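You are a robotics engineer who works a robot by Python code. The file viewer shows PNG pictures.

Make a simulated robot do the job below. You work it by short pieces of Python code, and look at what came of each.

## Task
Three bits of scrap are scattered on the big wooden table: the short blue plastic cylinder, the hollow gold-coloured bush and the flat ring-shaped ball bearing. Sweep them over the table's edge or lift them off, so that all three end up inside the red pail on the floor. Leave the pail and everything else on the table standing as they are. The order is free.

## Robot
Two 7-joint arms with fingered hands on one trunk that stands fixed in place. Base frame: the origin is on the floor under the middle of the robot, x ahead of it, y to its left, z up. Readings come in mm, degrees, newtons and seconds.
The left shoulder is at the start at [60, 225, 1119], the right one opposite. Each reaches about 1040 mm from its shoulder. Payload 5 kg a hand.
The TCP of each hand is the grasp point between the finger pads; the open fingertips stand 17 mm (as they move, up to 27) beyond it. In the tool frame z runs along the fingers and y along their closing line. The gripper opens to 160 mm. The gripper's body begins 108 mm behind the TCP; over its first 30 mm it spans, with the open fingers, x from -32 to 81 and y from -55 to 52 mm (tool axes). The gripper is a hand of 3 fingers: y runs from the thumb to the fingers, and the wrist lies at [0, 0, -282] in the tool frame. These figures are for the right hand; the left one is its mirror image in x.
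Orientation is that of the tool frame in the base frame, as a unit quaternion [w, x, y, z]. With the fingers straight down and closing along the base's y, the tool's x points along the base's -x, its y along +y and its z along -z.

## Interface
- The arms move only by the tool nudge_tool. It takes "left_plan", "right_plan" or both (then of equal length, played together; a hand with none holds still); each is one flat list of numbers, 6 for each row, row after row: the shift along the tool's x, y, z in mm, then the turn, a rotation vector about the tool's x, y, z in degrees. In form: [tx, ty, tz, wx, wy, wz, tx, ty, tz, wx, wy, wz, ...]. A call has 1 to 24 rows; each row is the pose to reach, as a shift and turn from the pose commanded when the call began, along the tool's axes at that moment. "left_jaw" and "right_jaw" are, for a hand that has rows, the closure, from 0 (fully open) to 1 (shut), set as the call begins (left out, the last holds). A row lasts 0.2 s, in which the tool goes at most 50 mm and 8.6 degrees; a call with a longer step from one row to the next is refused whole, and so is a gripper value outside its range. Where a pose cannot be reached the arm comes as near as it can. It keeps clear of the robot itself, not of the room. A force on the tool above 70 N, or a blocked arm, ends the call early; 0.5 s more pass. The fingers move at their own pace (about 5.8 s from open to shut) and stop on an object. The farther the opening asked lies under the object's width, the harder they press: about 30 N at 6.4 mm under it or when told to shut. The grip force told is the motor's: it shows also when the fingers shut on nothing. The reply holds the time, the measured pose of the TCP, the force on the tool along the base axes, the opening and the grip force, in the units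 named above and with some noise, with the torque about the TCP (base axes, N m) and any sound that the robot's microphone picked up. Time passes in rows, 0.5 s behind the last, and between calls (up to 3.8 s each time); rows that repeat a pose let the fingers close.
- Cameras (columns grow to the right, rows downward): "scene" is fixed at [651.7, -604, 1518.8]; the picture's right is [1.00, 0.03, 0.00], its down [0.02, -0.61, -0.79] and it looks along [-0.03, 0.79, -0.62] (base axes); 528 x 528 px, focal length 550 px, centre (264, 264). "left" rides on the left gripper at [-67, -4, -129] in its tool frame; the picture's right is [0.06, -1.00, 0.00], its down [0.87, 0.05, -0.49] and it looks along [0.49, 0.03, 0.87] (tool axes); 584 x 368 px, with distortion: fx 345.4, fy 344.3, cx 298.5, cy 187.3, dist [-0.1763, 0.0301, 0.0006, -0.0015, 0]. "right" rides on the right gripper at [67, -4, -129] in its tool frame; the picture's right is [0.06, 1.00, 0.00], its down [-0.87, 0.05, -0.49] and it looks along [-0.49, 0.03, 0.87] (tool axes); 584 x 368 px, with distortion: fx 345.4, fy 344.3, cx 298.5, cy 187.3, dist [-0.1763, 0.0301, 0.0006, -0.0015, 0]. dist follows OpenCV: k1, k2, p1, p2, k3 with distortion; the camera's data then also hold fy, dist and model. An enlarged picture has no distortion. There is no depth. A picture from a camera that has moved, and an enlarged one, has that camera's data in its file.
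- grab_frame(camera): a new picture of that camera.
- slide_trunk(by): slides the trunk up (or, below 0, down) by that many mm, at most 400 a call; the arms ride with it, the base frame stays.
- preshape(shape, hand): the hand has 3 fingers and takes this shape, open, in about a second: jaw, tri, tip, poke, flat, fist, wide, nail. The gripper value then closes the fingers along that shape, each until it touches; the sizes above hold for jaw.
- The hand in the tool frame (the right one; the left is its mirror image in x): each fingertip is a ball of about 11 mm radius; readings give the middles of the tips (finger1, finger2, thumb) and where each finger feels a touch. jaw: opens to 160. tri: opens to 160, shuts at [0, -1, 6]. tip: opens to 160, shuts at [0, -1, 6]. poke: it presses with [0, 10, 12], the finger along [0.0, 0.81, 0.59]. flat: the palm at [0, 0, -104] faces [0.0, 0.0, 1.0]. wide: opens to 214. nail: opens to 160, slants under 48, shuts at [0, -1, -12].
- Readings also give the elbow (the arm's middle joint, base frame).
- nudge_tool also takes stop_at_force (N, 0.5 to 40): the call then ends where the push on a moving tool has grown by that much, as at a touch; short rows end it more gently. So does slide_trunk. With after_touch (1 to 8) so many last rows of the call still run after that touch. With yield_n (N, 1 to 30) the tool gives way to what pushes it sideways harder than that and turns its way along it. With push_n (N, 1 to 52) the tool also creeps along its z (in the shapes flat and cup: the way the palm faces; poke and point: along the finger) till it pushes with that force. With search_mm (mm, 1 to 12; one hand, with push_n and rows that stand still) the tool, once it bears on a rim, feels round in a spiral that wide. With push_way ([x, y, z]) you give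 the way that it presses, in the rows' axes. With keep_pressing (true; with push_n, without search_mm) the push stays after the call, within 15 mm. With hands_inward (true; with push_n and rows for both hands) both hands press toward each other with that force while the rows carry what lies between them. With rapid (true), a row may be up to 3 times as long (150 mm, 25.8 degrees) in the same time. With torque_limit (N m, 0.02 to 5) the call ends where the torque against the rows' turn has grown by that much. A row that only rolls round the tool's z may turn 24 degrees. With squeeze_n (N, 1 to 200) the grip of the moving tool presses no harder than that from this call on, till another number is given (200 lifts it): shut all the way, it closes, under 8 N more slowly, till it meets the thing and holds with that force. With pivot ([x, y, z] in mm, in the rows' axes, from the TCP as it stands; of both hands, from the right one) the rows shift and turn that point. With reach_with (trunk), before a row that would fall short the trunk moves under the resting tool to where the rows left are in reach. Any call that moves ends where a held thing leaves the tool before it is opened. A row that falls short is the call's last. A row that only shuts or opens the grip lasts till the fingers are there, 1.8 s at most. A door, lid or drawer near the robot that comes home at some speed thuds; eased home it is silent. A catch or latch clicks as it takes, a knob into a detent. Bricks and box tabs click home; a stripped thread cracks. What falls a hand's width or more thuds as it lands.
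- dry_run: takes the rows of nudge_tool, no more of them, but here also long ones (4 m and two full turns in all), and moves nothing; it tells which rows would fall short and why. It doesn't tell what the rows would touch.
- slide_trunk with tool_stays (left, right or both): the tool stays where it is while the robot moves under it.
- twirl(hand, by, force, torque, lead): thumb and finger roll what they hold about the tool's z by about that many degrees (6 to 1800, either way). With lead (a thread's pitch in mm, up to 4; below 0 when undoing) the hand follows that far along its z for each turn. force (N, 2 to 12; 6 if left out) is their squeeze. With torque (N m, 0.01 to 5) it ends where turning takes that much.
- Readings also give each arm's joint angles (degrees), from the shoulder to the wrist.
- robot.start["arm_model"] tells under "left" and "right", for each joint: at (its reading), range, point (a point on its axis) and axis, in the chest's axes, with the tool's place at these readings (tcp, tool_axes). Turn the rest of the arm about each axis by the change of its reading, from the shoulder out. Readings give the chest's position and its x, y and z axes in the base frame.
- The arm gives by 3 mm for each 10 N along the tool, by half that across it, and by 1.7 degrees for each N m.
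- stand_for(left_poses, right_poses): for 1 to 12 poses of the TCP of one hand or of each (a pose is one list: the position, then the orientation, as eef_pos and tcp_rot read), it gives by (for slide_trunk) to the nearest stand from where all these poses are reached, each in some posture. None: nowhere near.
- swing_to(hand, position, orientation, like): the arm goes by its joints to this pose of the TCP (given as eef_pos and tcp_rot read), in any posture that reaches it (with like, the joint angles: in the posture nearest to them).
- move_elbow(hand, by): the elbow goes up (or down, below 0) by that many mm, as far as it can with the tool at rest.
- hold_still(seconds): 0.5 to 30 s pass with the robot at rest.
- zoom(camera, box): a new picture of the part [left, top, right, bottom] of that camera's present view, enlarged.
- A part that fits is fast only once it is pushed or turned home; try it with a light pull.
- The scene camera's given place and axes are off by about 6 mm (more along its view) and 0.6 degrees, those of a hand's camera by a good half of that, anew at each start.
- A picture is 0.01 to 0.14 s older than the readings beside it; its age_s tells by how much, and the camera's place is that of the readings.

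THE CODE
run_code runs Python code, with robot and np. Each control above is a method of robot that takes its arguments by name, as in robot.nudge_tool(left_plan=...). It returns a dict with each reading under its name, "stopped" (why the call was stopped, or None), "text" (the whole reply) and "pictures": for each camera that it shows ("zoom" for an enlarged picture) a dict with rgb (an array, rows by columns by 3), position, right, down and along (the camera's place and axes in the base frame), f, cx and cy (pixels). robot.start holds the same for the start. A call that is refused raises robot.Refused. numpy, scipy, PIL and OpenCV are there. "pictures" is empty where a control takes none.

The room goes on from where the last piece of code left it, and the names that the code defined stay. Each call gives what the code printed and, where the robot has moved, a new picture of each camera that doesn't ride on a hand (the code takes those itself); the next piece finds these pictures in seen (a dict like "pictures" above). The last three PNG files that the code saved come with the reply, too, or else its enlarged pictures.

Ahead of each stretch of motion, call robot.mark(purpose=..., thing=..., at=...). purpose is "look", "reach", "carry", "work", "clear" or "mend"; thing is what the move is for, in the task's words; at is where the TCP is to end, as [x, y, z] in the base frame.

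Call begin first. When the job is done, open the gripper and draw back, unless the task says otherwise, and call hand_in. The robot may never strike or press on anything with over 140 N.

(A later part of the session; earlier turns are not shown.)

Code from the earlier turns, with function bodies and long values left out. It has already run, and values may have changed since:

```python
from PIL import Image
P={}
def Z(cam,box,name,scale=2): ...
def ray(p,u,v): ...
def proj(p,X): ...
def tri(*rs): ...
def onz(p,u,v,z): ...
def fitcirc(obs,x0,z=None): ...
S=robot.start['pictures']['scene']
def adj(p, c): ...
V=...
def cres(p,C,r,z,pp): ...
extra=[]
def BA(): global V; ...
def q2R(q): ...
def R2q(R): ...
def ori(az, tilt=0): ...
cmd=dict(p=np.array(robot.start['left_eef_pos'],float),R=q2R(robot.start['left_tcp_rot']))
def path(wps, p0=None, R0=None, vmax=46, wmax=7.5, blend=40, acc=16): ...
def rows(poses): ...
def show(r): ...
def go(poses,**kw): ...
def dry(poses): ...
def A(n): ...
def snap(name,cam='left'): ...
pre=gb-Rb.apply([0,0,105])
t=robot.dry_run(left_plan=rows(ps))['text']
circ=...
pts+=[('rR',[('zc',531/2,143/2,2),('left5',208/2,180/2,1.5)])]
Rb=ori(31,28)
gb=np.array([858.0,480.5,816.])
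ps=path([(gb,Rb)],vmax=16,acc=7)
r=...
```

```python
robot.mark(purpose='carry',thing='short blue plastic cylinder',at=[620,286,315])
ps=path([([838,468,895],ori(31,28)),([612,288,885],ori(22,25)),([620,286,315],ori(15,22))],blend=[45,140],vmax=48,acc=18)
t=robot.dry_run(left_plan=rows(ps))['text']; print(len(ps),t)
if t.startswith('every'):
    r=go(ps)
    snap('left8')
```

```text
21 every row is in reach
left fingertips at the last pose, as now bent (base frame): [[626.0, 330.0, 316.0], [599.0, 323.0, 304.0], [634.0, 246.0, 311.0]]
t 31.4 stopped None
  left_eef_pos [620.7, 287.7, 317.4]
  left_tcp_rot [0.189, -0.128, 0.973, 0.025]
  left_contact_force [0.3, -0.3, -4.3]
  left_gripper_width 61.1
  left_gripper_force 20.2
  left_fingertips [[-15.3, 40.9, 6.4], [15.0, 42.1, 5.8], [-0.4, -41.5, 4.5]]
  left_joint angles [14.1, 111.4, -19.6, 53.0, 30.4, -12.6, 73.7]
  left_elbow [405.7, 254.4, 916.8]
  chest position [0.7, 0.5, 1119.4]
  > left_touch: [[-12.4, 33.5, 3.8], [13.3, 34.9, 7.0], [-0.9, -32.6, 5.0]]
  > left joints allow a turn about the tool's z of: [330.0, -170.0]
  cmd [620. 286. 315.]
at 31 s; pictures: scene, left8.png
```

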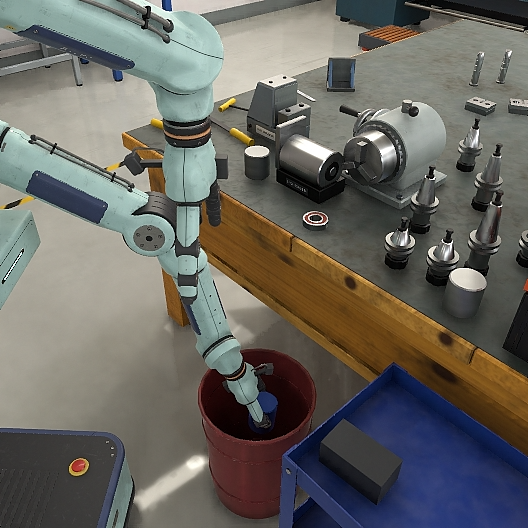

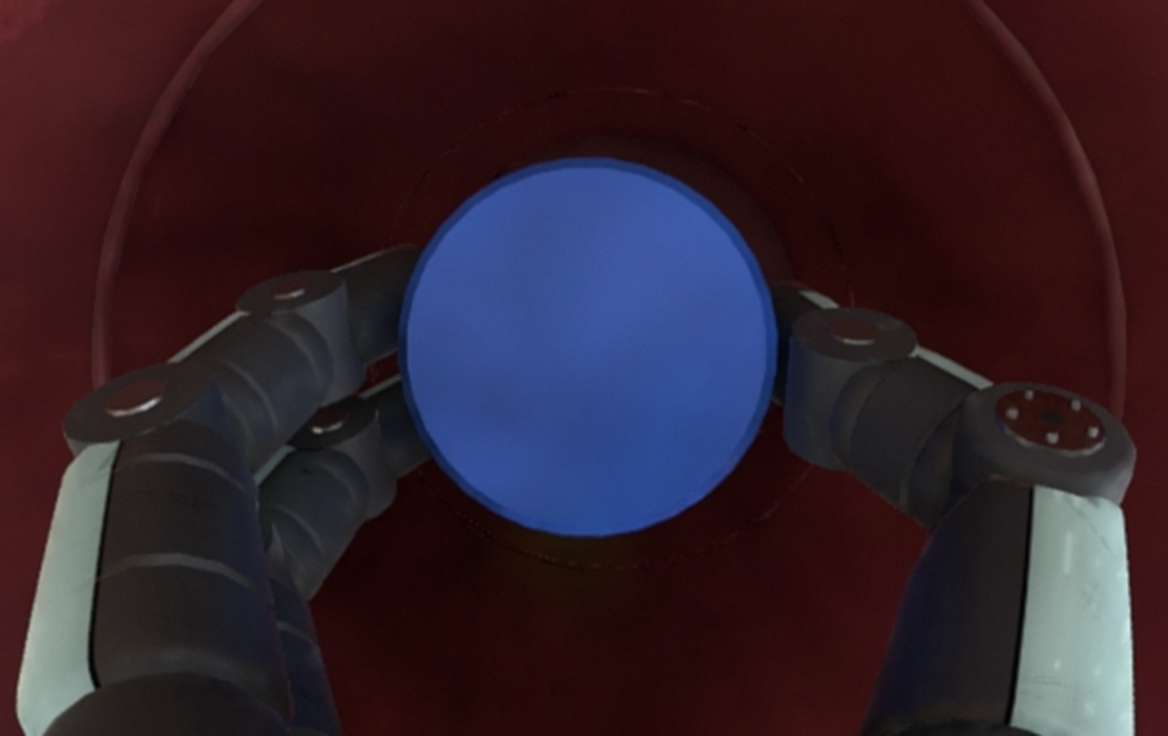

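```python
robot.mark(purpose='clear',thing='short blue plastic cylinder',at=[620,286,315])
r=go([(cmd['p'],cmd['R'])],left_jaw=0.40)
p=snap('left9')
Image.fromarray((255*(p['rgb']/255.)**0.6).astype(np.uint8)).resize((1168,736),Image.LANCZOS).save('left9.png')
circ+=[('blue','blr','blz2','left6',[(394,343),(450,209),(585,153),(718,209),(774,343),(718,478),(585,533),(450,478)],2.5)]
pts=[x for x in pts if x[0]!='rR']; V.pop('rR')
pts=[x for x in pts if x[0]!='jaw']+[('jaw',[('zn',256/2,307/2,1.5),('left5',353/2,77/2,1.5),('left6',205/2,110/2,1.5)])]
extra.append(lambda W,cam:(W['ber'][0]-31)/0.15)
BA()
zt=V['zt'][0]
print('bearing from left6',onz(A('left6'),337/2,663/2,V['bez'][0]))
for n,(p,u,v,z) in dict(rollerF=('zc',252/2,413/2,zt),rollerR=('zc',520/2,277/2,zt),rollerL=('zb',915/2,735/2,zt)).items(): print(n,onz(A(p),u,v,z))
```

```text
t 32.9 stopped None
  left_eef_pos [620.8, 287.7, 317.2]
  left_tcp_rot [0.189, -0.128, 0.973, 0.025]
  left_contact_force [-0.4, 0.0, -1.0]
  left_gripper_width 94.2
  left_gripper_force 0.1
  left_fingertips [[-15.1, 58.5, 6.2], [15.8, 57.6, 5.8], [-0.5, -60.7, 5.8]]
  left_joint angles [14.1, 111.5, -19.6, 52.9, 30.5, -12.6, 73.7]
  left_elbow [405.4, 258.2, 916.5]
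  chest position [0.5, 0.4, 1119.4]
  > left_mean force: [0.05, 0.33, -1.3]
  > left joints allow a turn about the tool's z of: [330.0, -170.0]
  > heard: thud
  cmd [620. 286. 315.]
pail zp 3.7; pail zr 5.9; pail zl2 3.3; pail zp 3.1; bush zl 1.4; bush zb 1.3; bush zl 2.9; bush zb 2.4; steel zl 2.0; steel zb 1.7; steel zb 2.3; bear zc 1.2; bear zc 2.2; blue zc 2.0; blue zc 1.4; th1 zn 4.0; th1 zn 1.3; th2 zn 3.2; th2 zn 7.1; bush left1 2.3; bush left1 1.0; blue left5 2.8; bear left5 1.7; th1 left5 2.4; blue left6 2.3; c1 S [-0.13  0.11]; c1 right0 [0.08 0.12]; c2 S [ 0.2  -0.36]; c2 right0 [-0.21 -0.28]; es S [0.5  0.16]; es zl2 [0.02 0.72]; pen zl [ 0.03 -0.09]; pen left1 [-0.03  0.06]; t1top zn [-0.58  0.2 ]; t1top left5 [ 0.23 -0.46]; jaw zn [-0.15 -0.33]; jaw left5 [-1.13 -2.15]; jaw left6 [0.77 0.88]; 
s [-0.65  0.   -0.46 -0.55  5.29  4.19] +- [0.18 0.13 0.11 3.26 4.27 3.6 ]
l [-0.28  0.07 -0.06 -0.27 -2.44 -5.24] +- [0.13 0.14 0.1  1.98 1.94 2.49]
r [ 0.14  0.02  0.    0.3  -0.9   2.55] +- [0.21 0.2  0.22 2.27 2.36 3.59]
pail [608.74 281.34] +- [2.28 2.7 ]
pr [150.38] +- [0.71]
pz [387.44] +- [4.04]
pbr [133.18] +- [3.39]
bush [510.17 733.57] +- [1.8  1.92]
br [19.9] +- [0.13]
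bz [813.8] +- [2.66]
fr [23.85] +- [0.24]
fz [757.08] +- [2.83]
zt [754.57] +- [2.8]
steel [584.9  745.12] +- [1.77 1.97]
sr [32.71] +- [0.18]
sz [822.98] +- [2.69]
sbr [34.83] +- [0.36]
bear [737.44 506.58] +- [1.68 2.09]
ber [31.] +- [0.12]
bez [769.9] +- [2.84]
blue [861.99 482.81] +- [1.75 2.1 ]
blr [35.36] +- [0.27]
bltr [32.59] +- [0.24]
blz [842.69] +- [2.63]
th1 [911.15 361.91] +- [1.93 2.24]
th2 [987.48 500.36] +- [2.06 2.75]
t1r [25.07] +- [0.73]
t1fr [31.9] +- [0.35]
t1z [815.64] +- [2.67]
t2z [829.51] +- [2.98]
c1 [670.14 -44.63 621.79] +- [2.48 2.82 4.01]
c2 [903.6  186.34 621.78] +- [3.07 3.34 4.04]
es [171.31 133.55 263.69] +- [3.64 3.4  5.96]
pen [454.61 767.72 761.02] +- [2.06 2.08 3.37]
blz2 [840.16] +- [2.66]
jaw [868.41 567.93 846.25] +- [1.87 2.92 3.45]
t1top [910.33 362.13 872.87] +- [1.97 2.35 2.71]
bearing from left6 [738.17 507.73 769.9 ]
rollerF [749.91 595.6  754.57]
rollerR [819.65 662.4  754.57]
rollerL [638.49 705.66 754.57]
at 33 s; pictures: scene, left9.png
```

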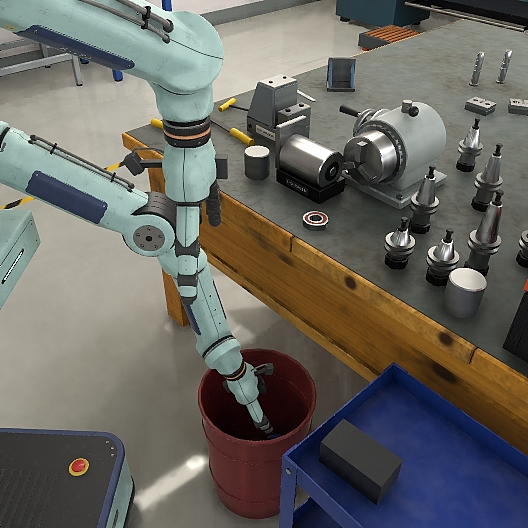

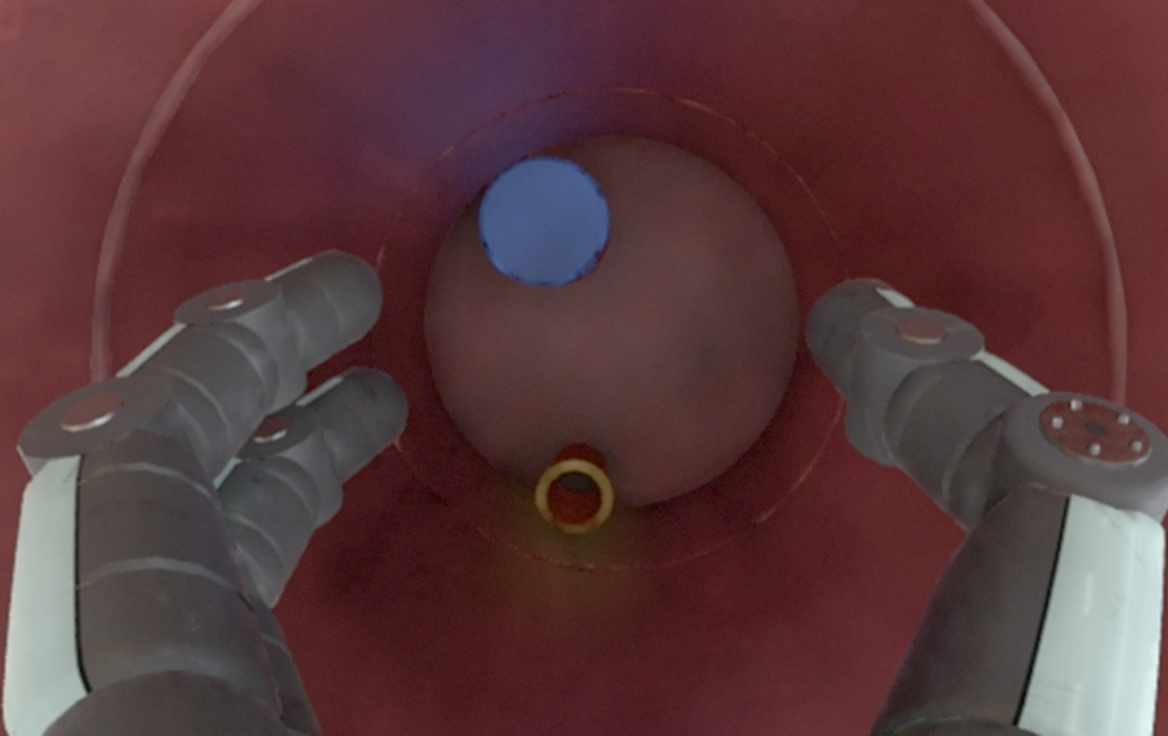

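```python
Rg=ori(47,0)
robot.mark(purpose='reach',thing='flat ring-shaped ball bearing',at=[737,507,772])
ps=path([([615,292,620],ori(25,14)),([640,350,865],ori(38,5)),([736,505,865],Rg),([736.5,506.8,815],Rg)],blend=[100,90,45],vmax=46,acc=15)
t=robot.dry_run(left_plan=rows(ps))['text']; print(len(ps),t)
for p,R in ps: print(p, round((p[0]+p[1]-1143)/1.414))
if t.startswith('every'):
    r=go(ps)
    snap('left10')
```

```text
20 every row is in reach
left fingertips at the last pose, as now bent (base frame): [[706.0, 557.0, 809.0], [685.0, 535.0, 809.0], [782.0, 466.0, 810.0]]
[619.84 286.2  324.94] -168
[619.44 286.67 349.08] -168
[618.81 287.42 387.42] -167
[618.1  288.28 430.97] -167
[617.38 289.14 474.52] -167
[616.67 289.99 518.06] -167
[616.4  291.66 561.59] -166
[617.23 295.34 604.98] -163
[619.21 301.12 648.1 ] -157
[622.37 309.04 690.81] -150
[626.54 318.77 733.07] -140
[630.84 328.75 775.25] -130
[637.36 342.22 815.99] -116
[651.51 367.37 848.04] -88
[672.36 402.12 863.05] -48
[695.18 439.1  865.  ] -6
[718.11 476.13 864.69] 36
[735.28 504.16 848.79] 68
[736.4  506.44 824.94] 71
[736.5 506.8 815. ] 71
t 37.5 stopped None
  left_eef_pos [739.0, 505.9, 816.5]
  left_tcp_rot [-0.001, -0.398, 0.917, 0.001]
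  left_contact_force [-0.2, -0.1, 0.2]
  left_gripper_width 94.3
  left_gripper_force 0.1
  left_fingertips [[-15.1, 58.5, 6.2], [15.8, 57.6, 5.8], [-0.5, -60.7, 5.8]]
  left_joint angles [6.9, 71.9, -52.1, 40.5, 8.6, 82.9, 79.1]
  left_elbow [441.7, 330.5, 1188.7]
  chest position [0.4, 0.3, 1119.3]
  > left joints allow a turn about the tool's z of: [270.0, -100.0]
  cmd [736.5 506.8 815. ]
at 38 s; pictures: scene, left10.png
```

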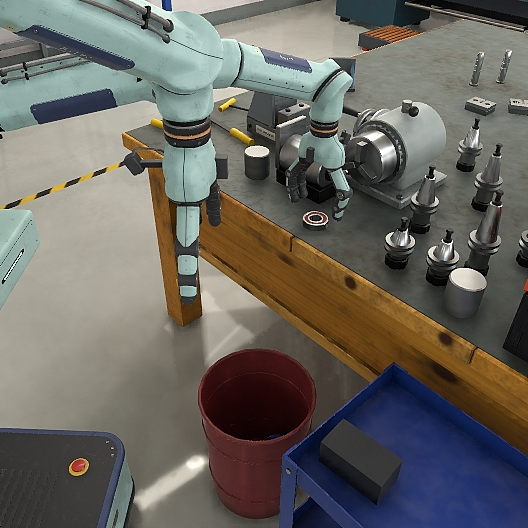

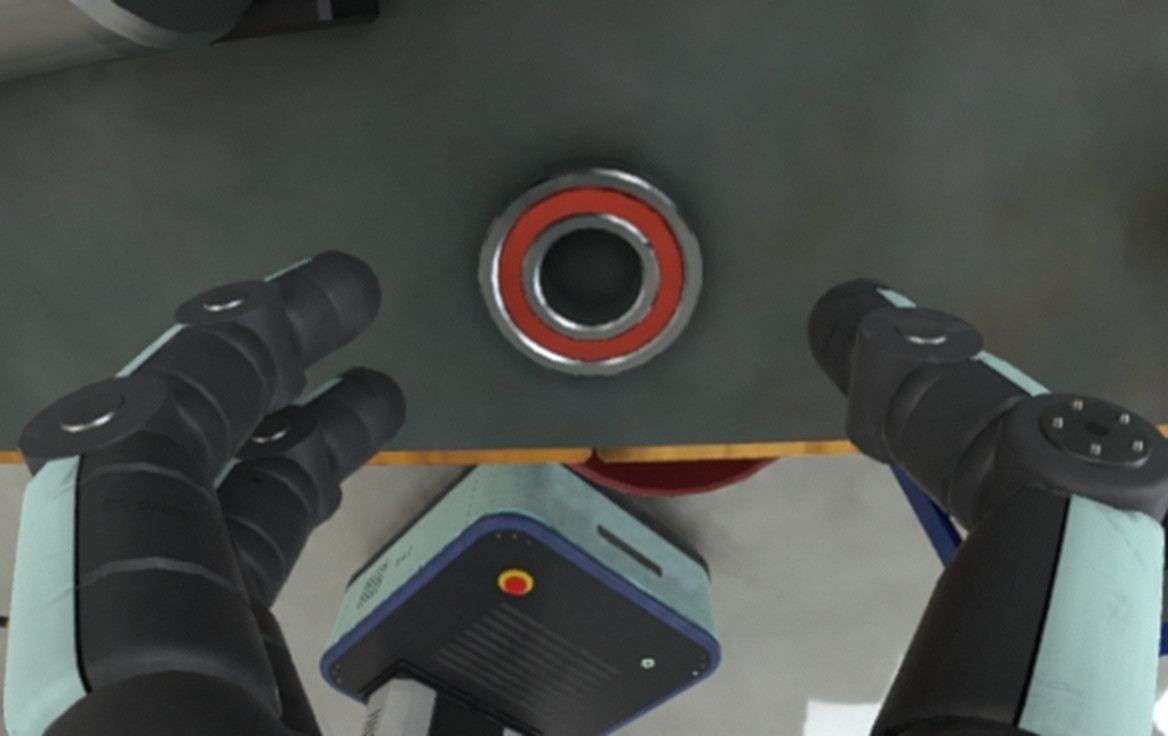

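```python
bp=[(479,272),(510,205),(590,169),(668,197),(703,268),(673,343),(595,377),(514,348)]
x,e=fitcirc([(A('left10'),2,bp)],[737,507,31],z=770); print(x,e)
tgt=np.array([x[0]-1.5,x[1]+0.8,0])
zs=[806,796,786,779,776,774,772,770,768,766,764]
ps=[(np.array([tgt[0],tgt[1],z]),Rg) for z in zs]+[(np.array([tgt[0],tgt[1],765.2]),Rg)]
r=go(ps,stop_at_force=3,after_touch=1)
snap('left11')
Z('scene',[270,175,358,263],'zg')
```

```text
[736.88 505.9   30.89] 0.5506121693496766
t 41.2 stopped None
  left_eef_pos [736.5, 506.9, 774.0]
  left_tcp_rot [-0.001, -0.398, 0.917, 0.001]
  left_contact_force [-0.1, -0.9, -0.4]
  left_gripper_width 94.2
  left_gripper_force 0.1
  left_fingertips [[-15.1, 58.5, 6.2], [15.1, 58.8, 6.0], [-0.5, -60.7, 5.8]]
  left_joint angles [8.5, 75.0, -50.9, 39.9, 10.3, 79.2, 80.5]
  left_elbow [449.2, 336.1, 1164.2]
  chest position [0.6, 0.5, 1119.3]
  > left joints allow a turn about the tool's z of: [270.0, -100.0]
  > a touch in row 10; it went on from row 12
  cmd [735.38 506.7  765.2 ]
zg {'position': array([ 651.7, -604. , 1518.8]), 'right': array([1.  , 0.03, 0.  ]), 'down': array([ 0.02, -0.61, -0.79]), 'along': array([-0.03,  0.79, -0.62]), 'f': 3299.1, 'cx': -36.0, 'cy': 534.0, 'age_s': 0.114} (528, 528, 3)
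at 41 s; pictures: scene, left11.png, zg.png
```

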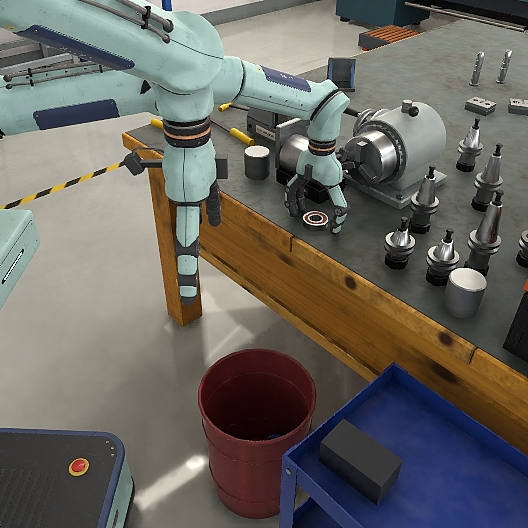

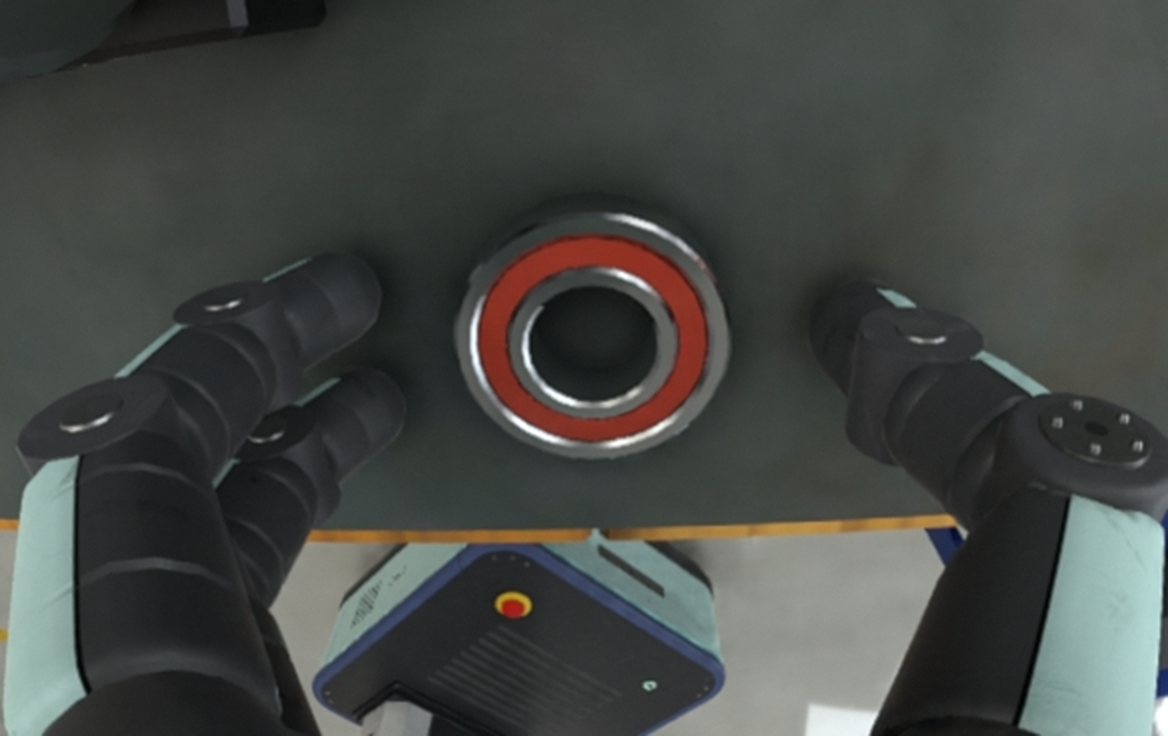

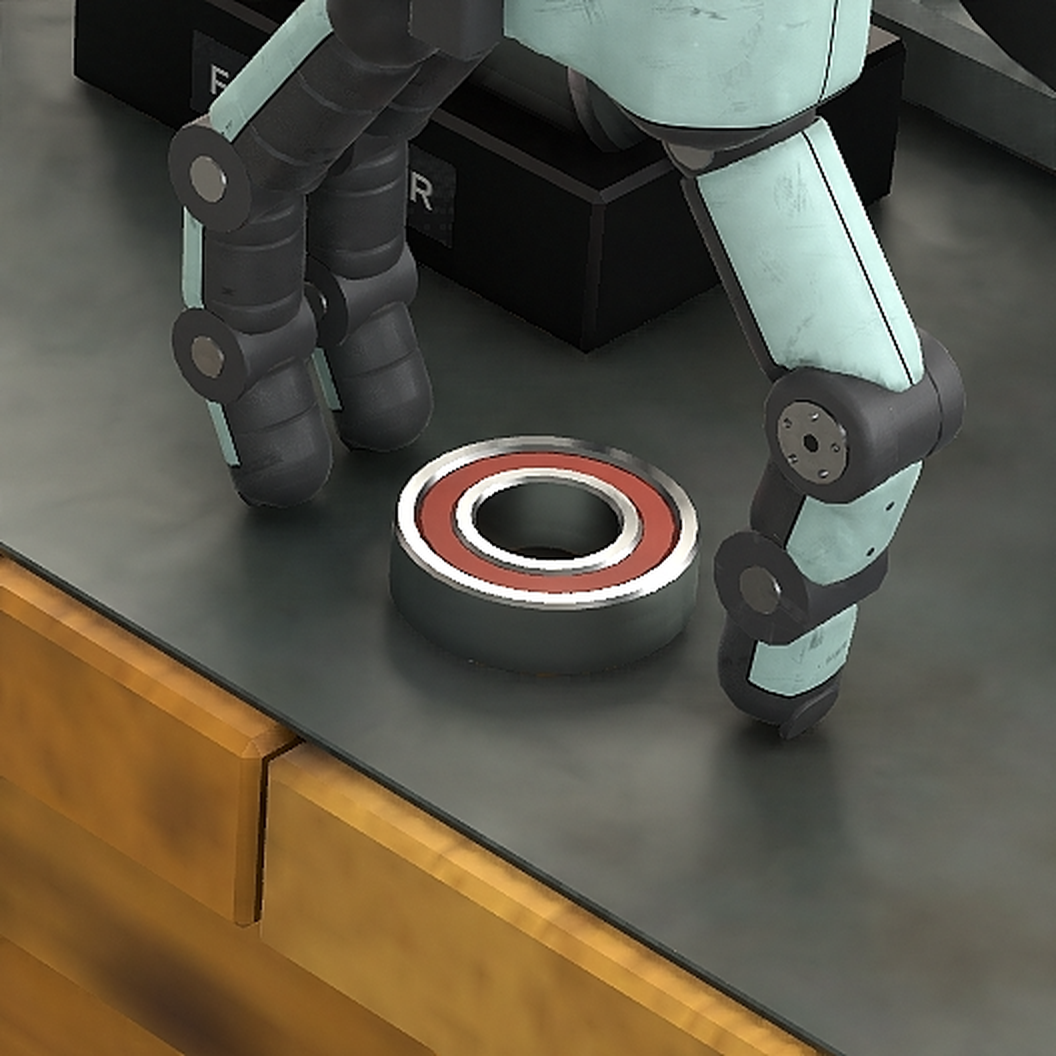

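```python
cmd['p']=np.array(r['left_eef_pos'],float); cmd['R']=q2R(r['left_tcp_rot'])
r=go([(cmd['p'],cmd['R'])]*5,push_n=3)
print()
if r['stopped'] is None:
    r=go([(cmd['p'],cmd['R'])],left_jaw=1.0,squeeze_n=15,push_n=2)
snap('left12')
Z('scene',[270,175,358,263],'zg')
```

```text
t 42.4 stopped None
  left_eef_pos [737.3, 507.1, 771.7]
  left_tcp_rot [-0.002, -0.397, 0.918, 0.003]
  left_contact_force [0.5, 0.3, 2.5]
  left_gripper_width 94.2
  left_gripper_force 0.1
  left_fingertips [[-15.1, 58.5, 6.2], [15.1, 58.8, 6.0], [-0.5, -60.7, 5.8]]
  left_joint angles [8.6, 75.4, -51.0, 39.3, 10.1, 79.5, 80.6]
  left_elbow [447.6, 335.6, 1160.9]
  chest position [0.4, 0.3, 1119.3]
  > left_mean force: [0.16, 0.23, 2.45]
  > left_touch: [[-16.3, 61.7, 17.3], [14.5, 60.9, 17.7], -]
  > left joints allow a turn about the tool's z of: [270.0, -100.0]
  cmd [737.3 507.1 771.7]

t 45.0 stopped None
  left_eef_pos [737.1, 507.5, 772.1]
  left_tcp_rot [-0.002, -0.397, 0.918, 0.001]
  left_contact_force [0.5, -1.0, 2.2]
  left_gripper_width 51.1
  left_gripper_force 14.9
  left_fingertips [[-14.9, 37.1, 5.5], [15.3, 35.9, 6.4], [0.1, -36.6, 5.4]]
  left_joint angles [8.6, 75.1, -50.9, 39.7, 10.2, 79.2, 80.5]
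  left_elbow [443.7, 334.8, 1162.3]
  chest position [0.5, 0.4, 1119.3]
  > left_touch: [[-13.8, 31.2, 8.1], [11.2, 30.4, 7.2], [-1.7, -26.3, 4.4]]
  > left joints allow a turn about the tool's z of: [270.0, -100.0]
  cmd [737.1 507.5 772.1]
zg {'position': array([ 651.7, -604. , 1518.8]), 'right': array([1.  , 0.03, 0.  ]), 'down': array([ 0.02, -0.61, -0.79]), 'along': array([-0.03,  0.79, -0.62]), 'f': 3299.1, 'cx': -36.0, 'cy': 534.0, 'age_s': 0.104} (528, 528, 3)
at 45 s; pictures: scene, left12.png, zg.png
```

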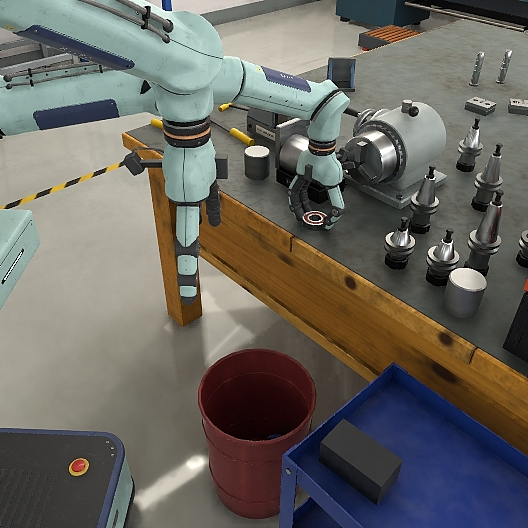

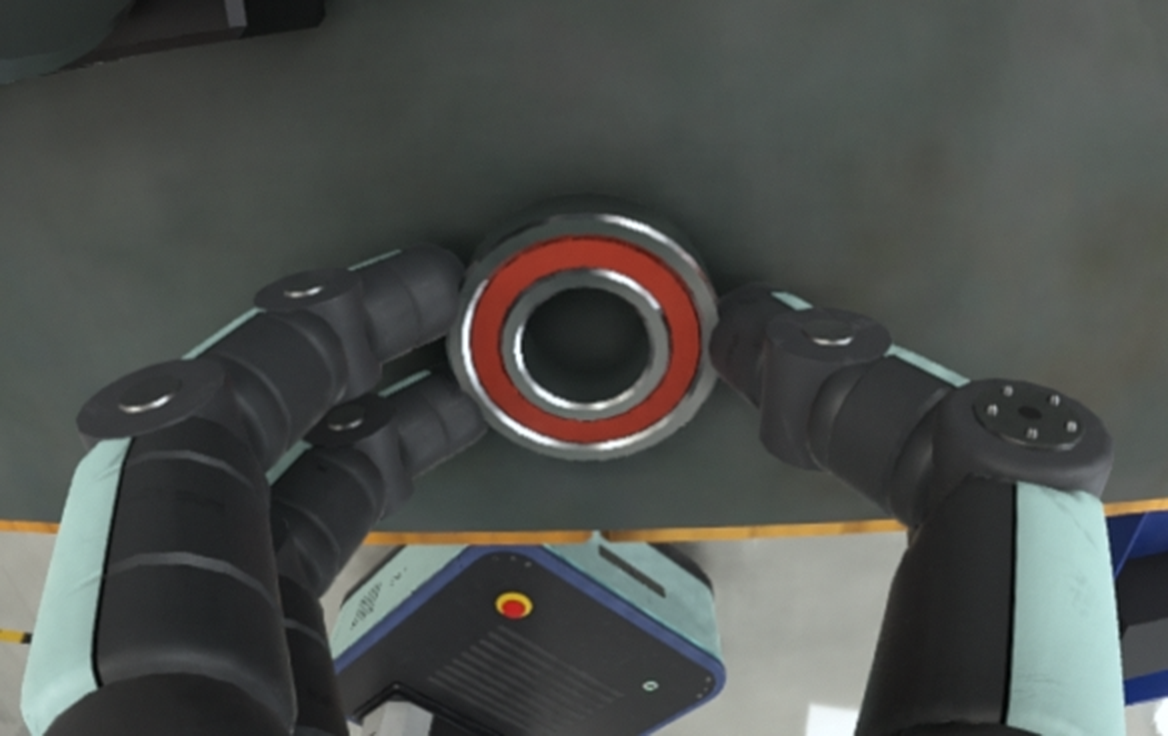

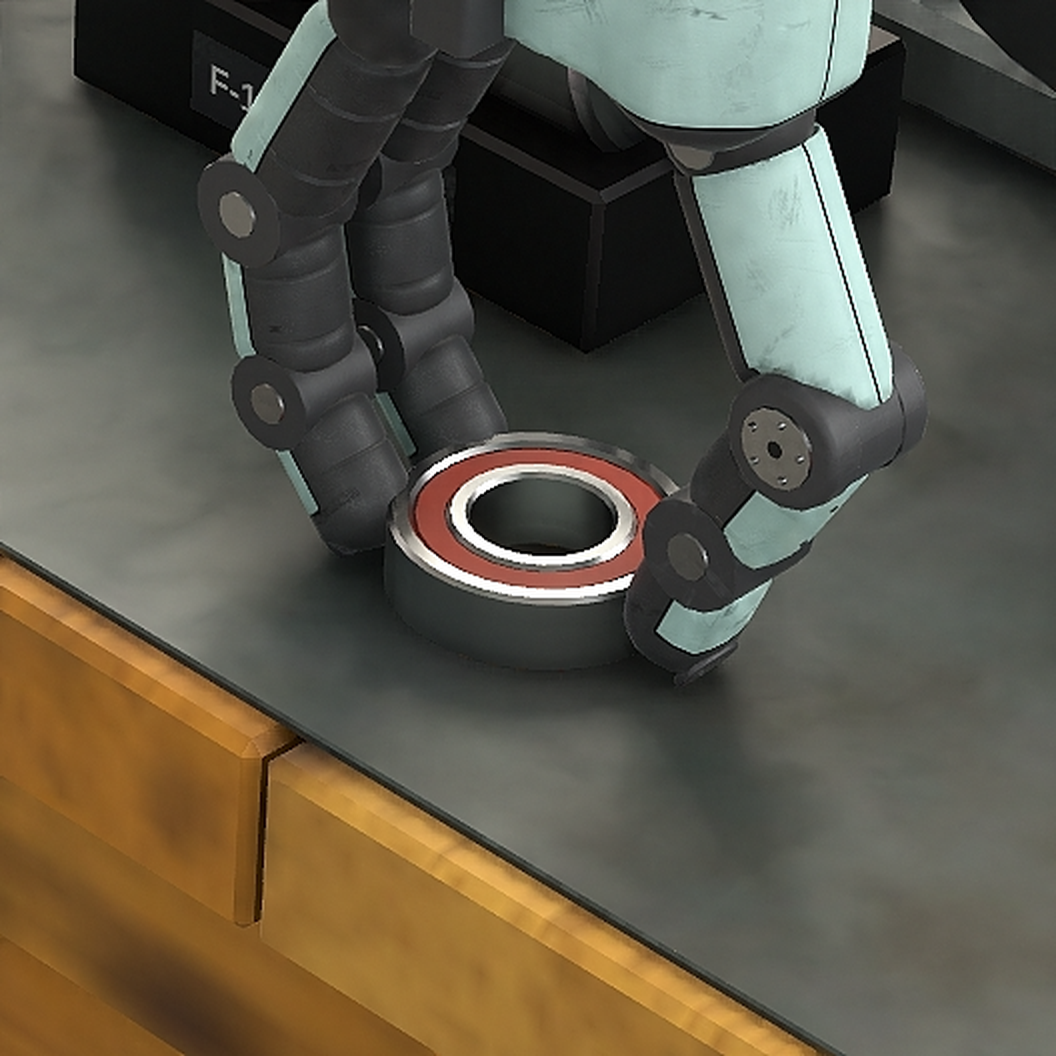

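```python
robot.mark(purpose='carry',thing='flat ring-shaped ball bearing',at=[612,268,312])
p0=cmd['p'].copy()
ps=[(p0+[-1,-0.5,0]+np.array([-k,-k,z]),Rg) for z,k in [(6,0),(15,0),(27,1),(40,4),(48,8)]]
r=go(ps)
snap('left13')
```

```text
t 46.5 stopped None
  left_eef_pos [728.4, 498.3, 819.9]
  left_tcp_rot [0.004, -0.402, 0.916, 0.001]
  left_contact_force [0.3, -1.7, -2.4]
  left_gripper_width 50.4
  left_gripper_force 15.1
  left_fingertips [[-14.9, 37.1, 5.5], [15.3, 35.9, 6.4], [0.1, -36.6, 5.4]]
  left_joint angles [3.7, 68.9, -51.5, 48.8, 9.8, 77.5, 79.9]
  left_elbow [443.8, 317.3, 1212.4]
  chest position [0.7, 0.5, 1119.3]
  > left_touch: [[-13.7, 29.1, 5.9], [11.4, 28.8, 5.8], [-1.4, -26.9, 5.3]]
  > left joints allow a turn about the tool's z of: [280.0, -110.0]
  cmd [728.1 499.  820.1]
at 46 s; pictures: scene, left13.png
```

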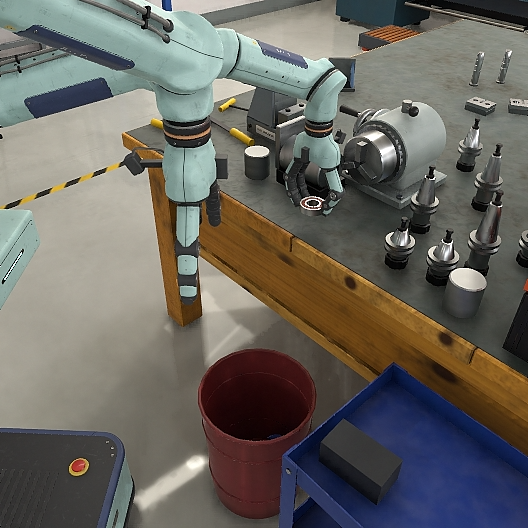

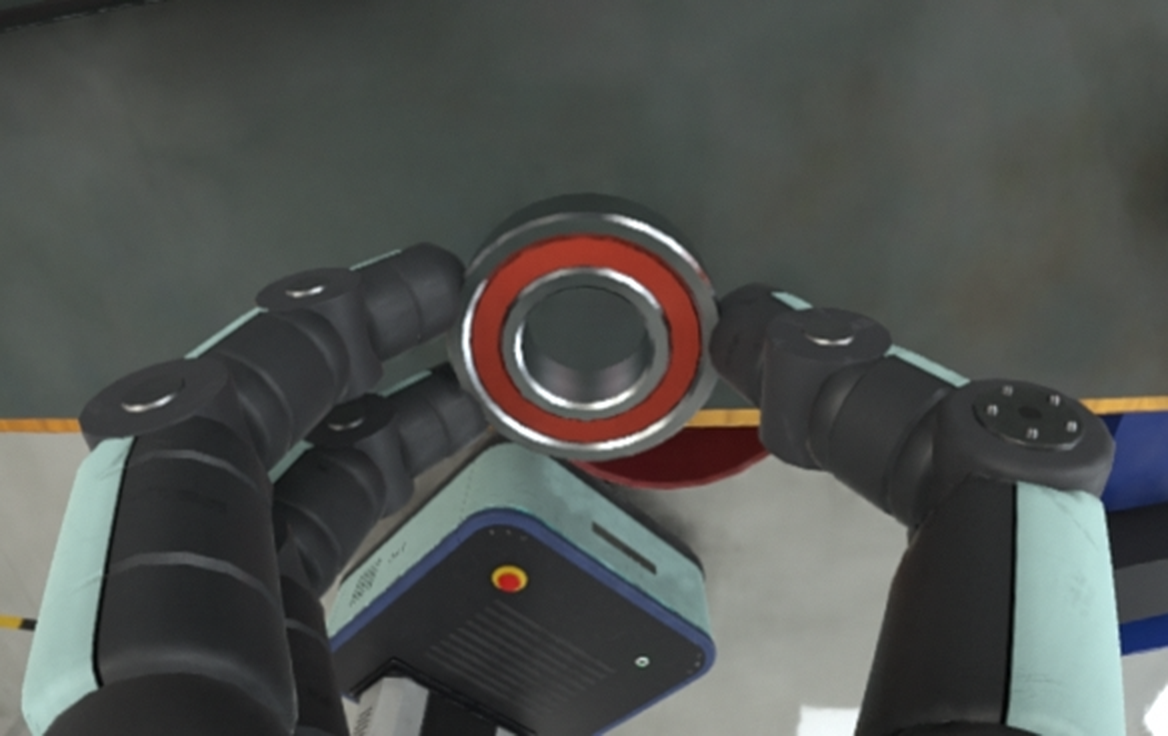

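```python
ps=path([([608,285,825],ori(32,5)),([612,268,320],ori(22,14))],blend=[120],vmax=42,acc=13)
t=robot.dry_run(left_plan=rows(ps))['text']; print(len(ps),t)
if t.startswith('every'):
    robot.mark(purpose='carry',thing='flat ring-shaped ball bearing',at=[612,268,320])
    r=go(ps)
    snap('left14')
```

```text
20 every row is in reach
left fingertips at the last pose, as now bent (base frame): [[616.0, 307.0, 318.0], [589.0, 295.0, 310.0], [630.0, 234.0, 315.0]]
t 51.5 stopped None
  left_eef_pos [615.5, 266.3, 318.6]
  left_tcp_rot [0.121, -0.191, 0.974, 0.025]
  left_contact_force [-0.7, 0.2, -3.0]
  left_gripper_width 50.7
  left_gripper_force 15.2
  left_fingertips [[-14.9, 37.1, 5.5], [15.3, 35.9, 6.4], [0.1, -36.6, 5.4]]
  left_joint angles [3.9, 115.7, -35.8, 48.0, 41.1, 6.9, 81.2]
  left_elbow [408.1, 201.4, 913.3]
  chest position [0.6, 0.4, 1119.3]
  > left_touch: [[-14.1, 29.1, 6.5], [10.8, 29.3, 6.0], [-2.5, -27.5, 4.9]]
  > left joints allow a turn about the tool's z of: [340.0, -110.0]
  cmd [612. 268. 320.]
at 52 s; pictures: scene, left14.png
```

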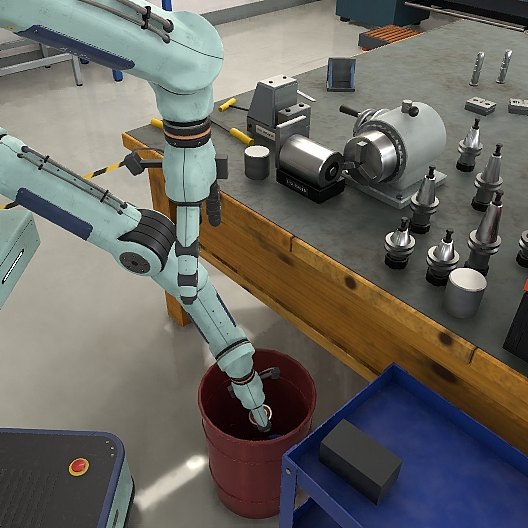

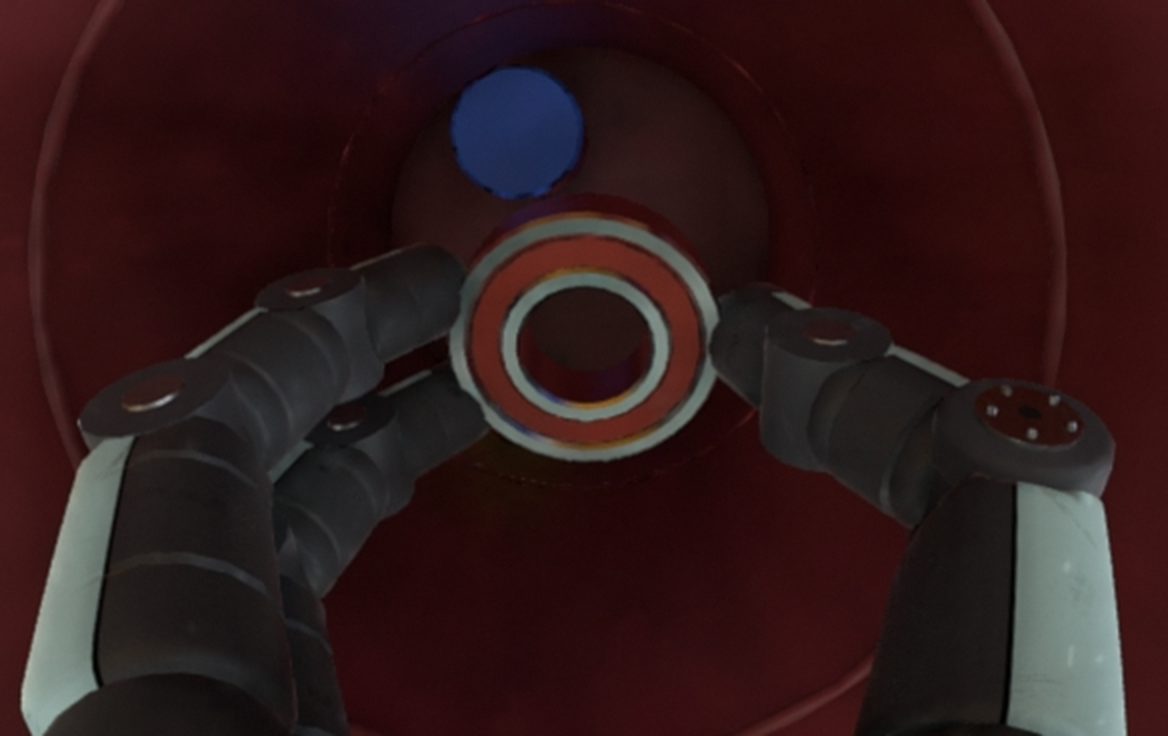

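```python
robot.mark(purpose='clear',thing='flat ring-shaped ball bearing',at=[590,300,680])
r=go([(cmd['p'],cmd['R'])],left_jaw=0.40)
p=snap('left15')
Image.fromarray((255*(p['rgb']/255.)**0.6).astype(np.uint8)).resize((1168,736),Image.LANCZOS).save('left15.png')
ps=path([([608,275,480],ori(22,14)),([590,300,680],ori(20,20))],blend=[60],vmax=46,acc=16)
t=robot.dry_run(left_plan=rows(ps))['text']; print(len(ps),t)
if t.startswith('every'):
    r=go(ps)
    p=snap('left16')
    Image.fromarray((255*(p['rgb']/255.)**0.6).astype(np.uint8)).resize((1168,736),Image.LANCZOS).save('left16.png')
s=robot.grab_frame(camera='scene')['pictures']['scene']
d=np.abs(s['rgb'].astype(int)-S['rgb'].astype(int)).clip(0,85).astype(np.uint8)*3
Image.fromarray(np.hstack([S['rgb'],s['rgb'],d])).save('cmp.png')
```

```text
t 53.1 stopped None
  left_eef_pos [617.3, 266.3, 319.1]
  left_tcp_rot [0.12, -0.191, 0.974, 0.025]
  left_contact_force [0.9, -0.2, -0.1]
  left_gripper_width 94.7
  left_gripper_force 0.0
  left_fingertips [[-14.6, 58.1, 6.9], [14.6, 57.6, 6.2], [0.3, -60.0, 5.6]]
  left_joint angles [3.7, 116.0, -36.3, 47.6, 41.2, 7.3, 81.5]
  left_elbow [404.4, 198.5, 912.4]
  chest position [0.5, 0.4, 1119.3]
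  > left_mean force: [-0.17, -0.06, -0.83]
  > left joints allow a turn about the tool's z of: [340.0, -110.0]
  > heard: thud
  cmd [612. 268. 320.]
11 every row is in reach
left fingertips at the last pose, as now bent (base frame): [[587.0, 359.0, 678.0], [560.0, 349.0, 669.0], [614.0, 243.0, 675.0]]
t 55.7 stopped None
  left_eef_pos [592.3, 298.2, 679.2]
  left_tcp_rot [0.174, -0.172, 0.969, 0.03]
  left_contact_force [0.4, 0.4, -0.2]
  left_gripper_width 94.8
  left_gripper_force 0.1
  left_fingertips [[-14.6, 58.1, 6.9], [14.6, 57.6, 6.2], [0.3, -60.0, 5.6]]
  left_joint angles [-3.8, 58.7, -19.8, 114.5, 33.6, -18.1, 78.3]
  left_elbow [422.6, 275.3, 1292.5]
  chest position [0.4, 0.4, 1119.8]
  > left joints allow a turn about the tool's z of: [200.0, -140.0]
  cmd [590. 300. 680.]
at 56 s; pictures: scene, left15.png, left16.png, cmp.png
```

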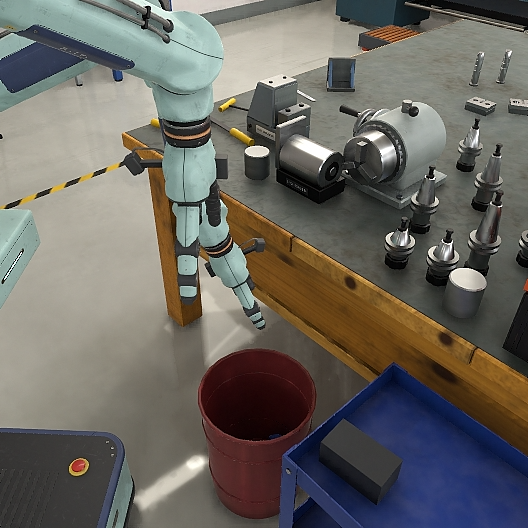

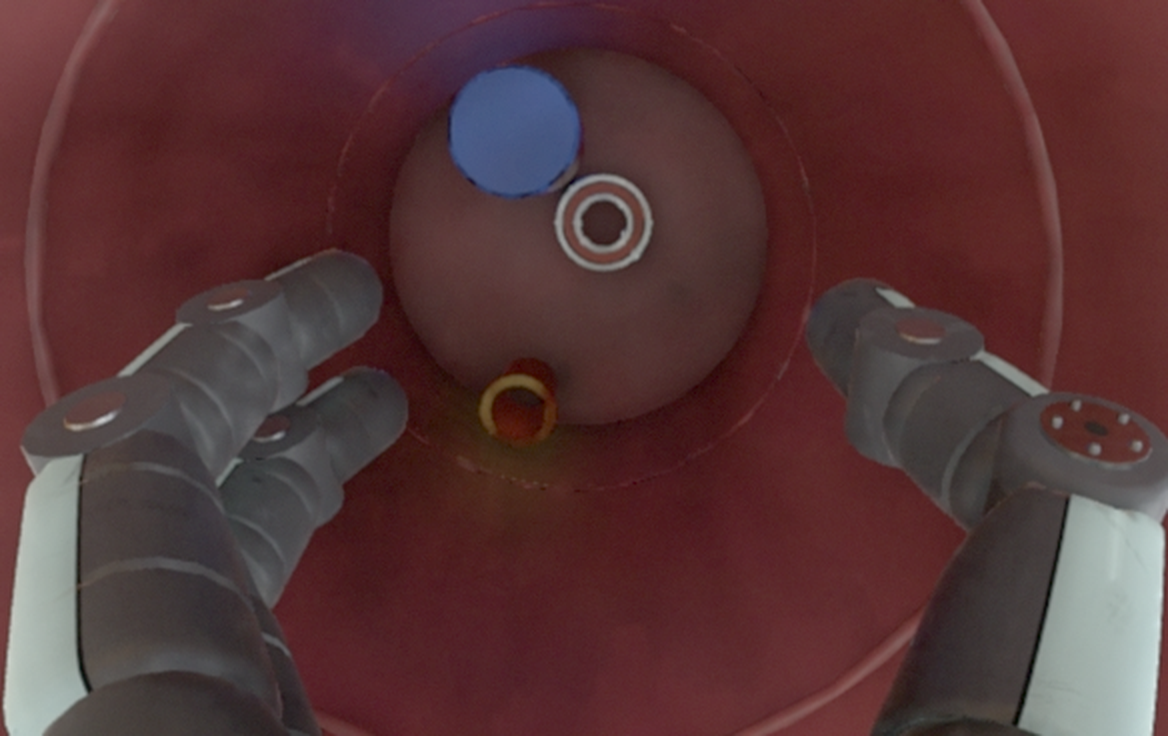

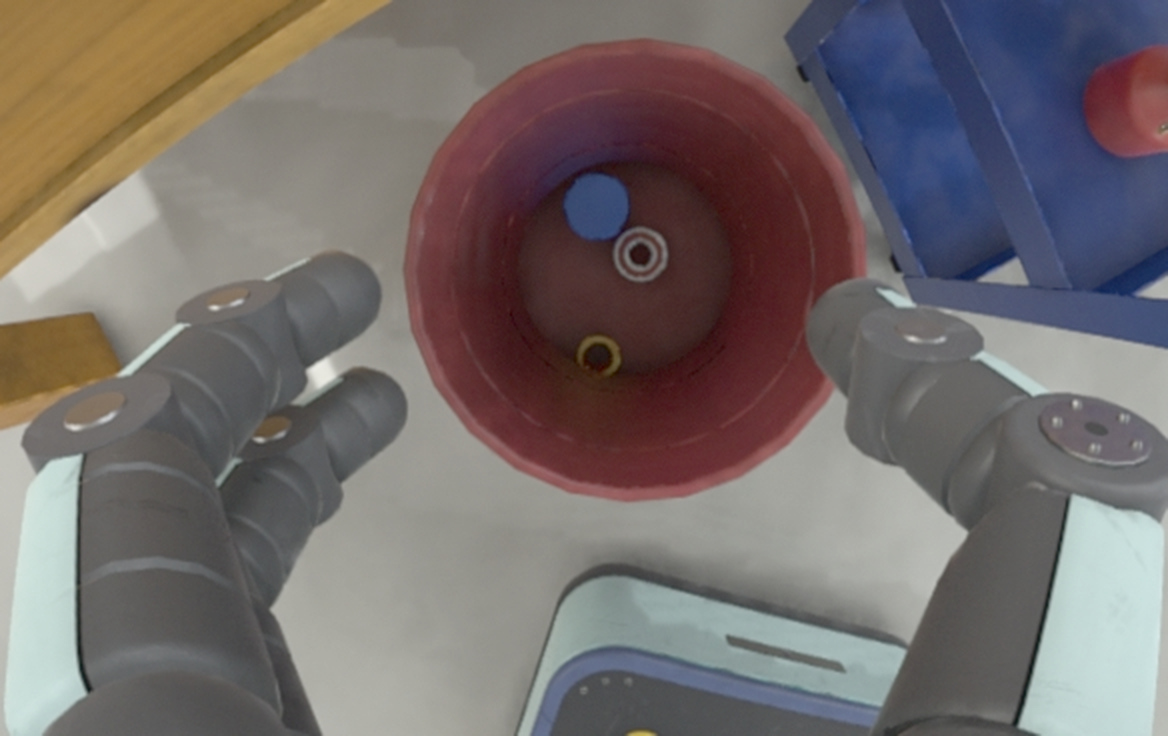

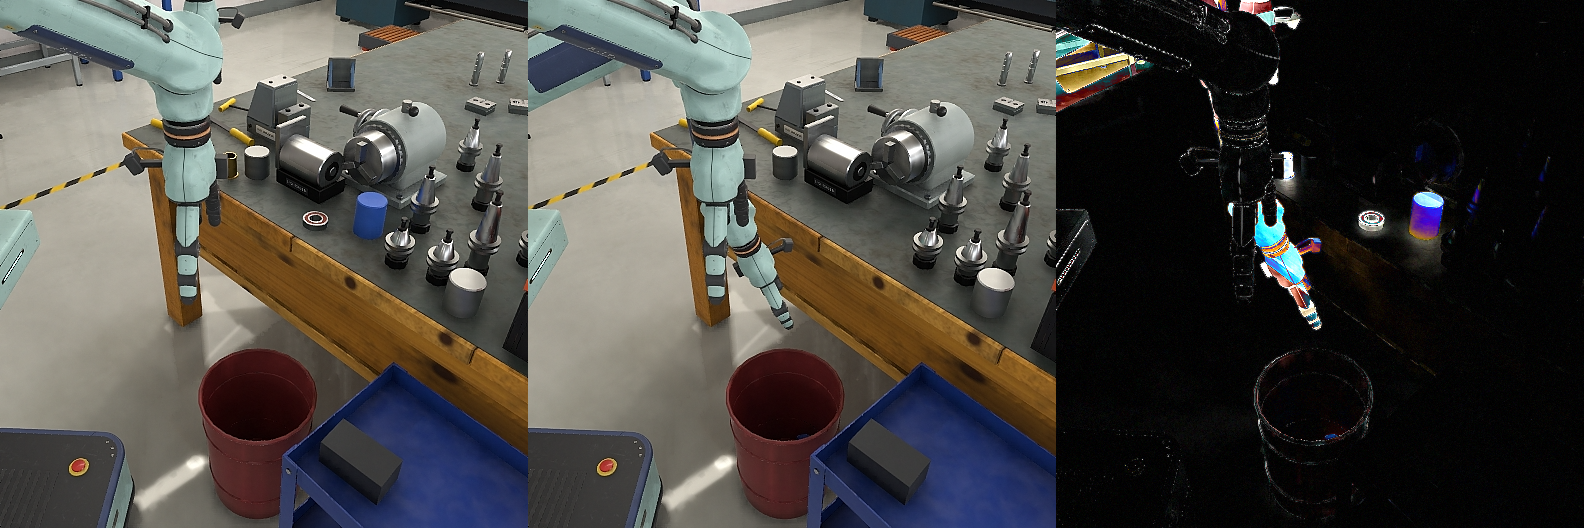

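```python
p=Z('scene',[180,340,340,528],'zp2',1)
def m(q):
    a=q['rgb'].astype(float); k=(a[...,0]>1.5*a[...,1]+3)&(a[...,0]>1.3*a[...,2]); k[:100,400:]=0
    import scipy.ndimage as ni
    k=ni.binary_fill_holes(ni.binary_opening(k,iterations=2)); ys,xs=np.nonzero(k); return xs.min(),xs.max(),ys.min(),ys.max(),xs.mean(),ys.mean()
print(m(P['zp']),m(p),'mm/px ~',1430/1544)
Image.fromarray(np.hstack([P['zp']['rgb'],p['rgb']])).save('zp2.png')
```

```text
zp2 {'position': array([ 651.7, -604. , 1518.8]), 'right': array([1.  , 0.03, 0.  ]), 'down': array([ 0.02, -0.61, -0.79]), 'along': array([-0.03,  0.79, -0.62]), 'f': 1544.3, 'cx': 275.2, 'cy': -213.4, 'age_s': 0.11} (528, 528, 3)
(np.int64(91), np.int64(424), np.int64(24), np.int64(502), np.float64(249.12046936114731), np.float64(237.6249876365598)) (np.int64(90), np.int64(422), np.int64(24), np.int64(502), np.float64(248.4238904533554), np.float64(237.47723326345715)) mm/px ~ 0.9261658031088082
at 56 s; pictures: zp2.png
```

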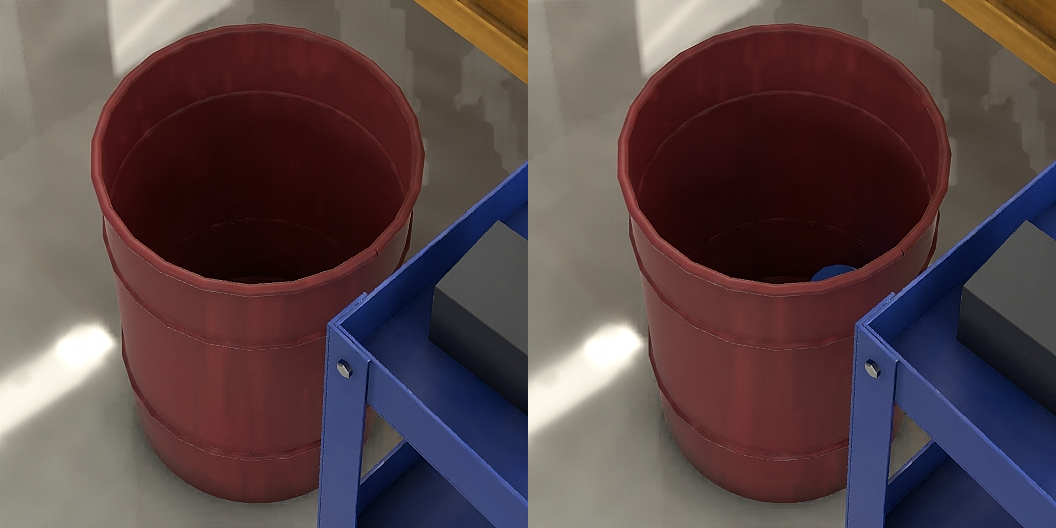

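Request:
hand_in()

```text
Handed in.
```

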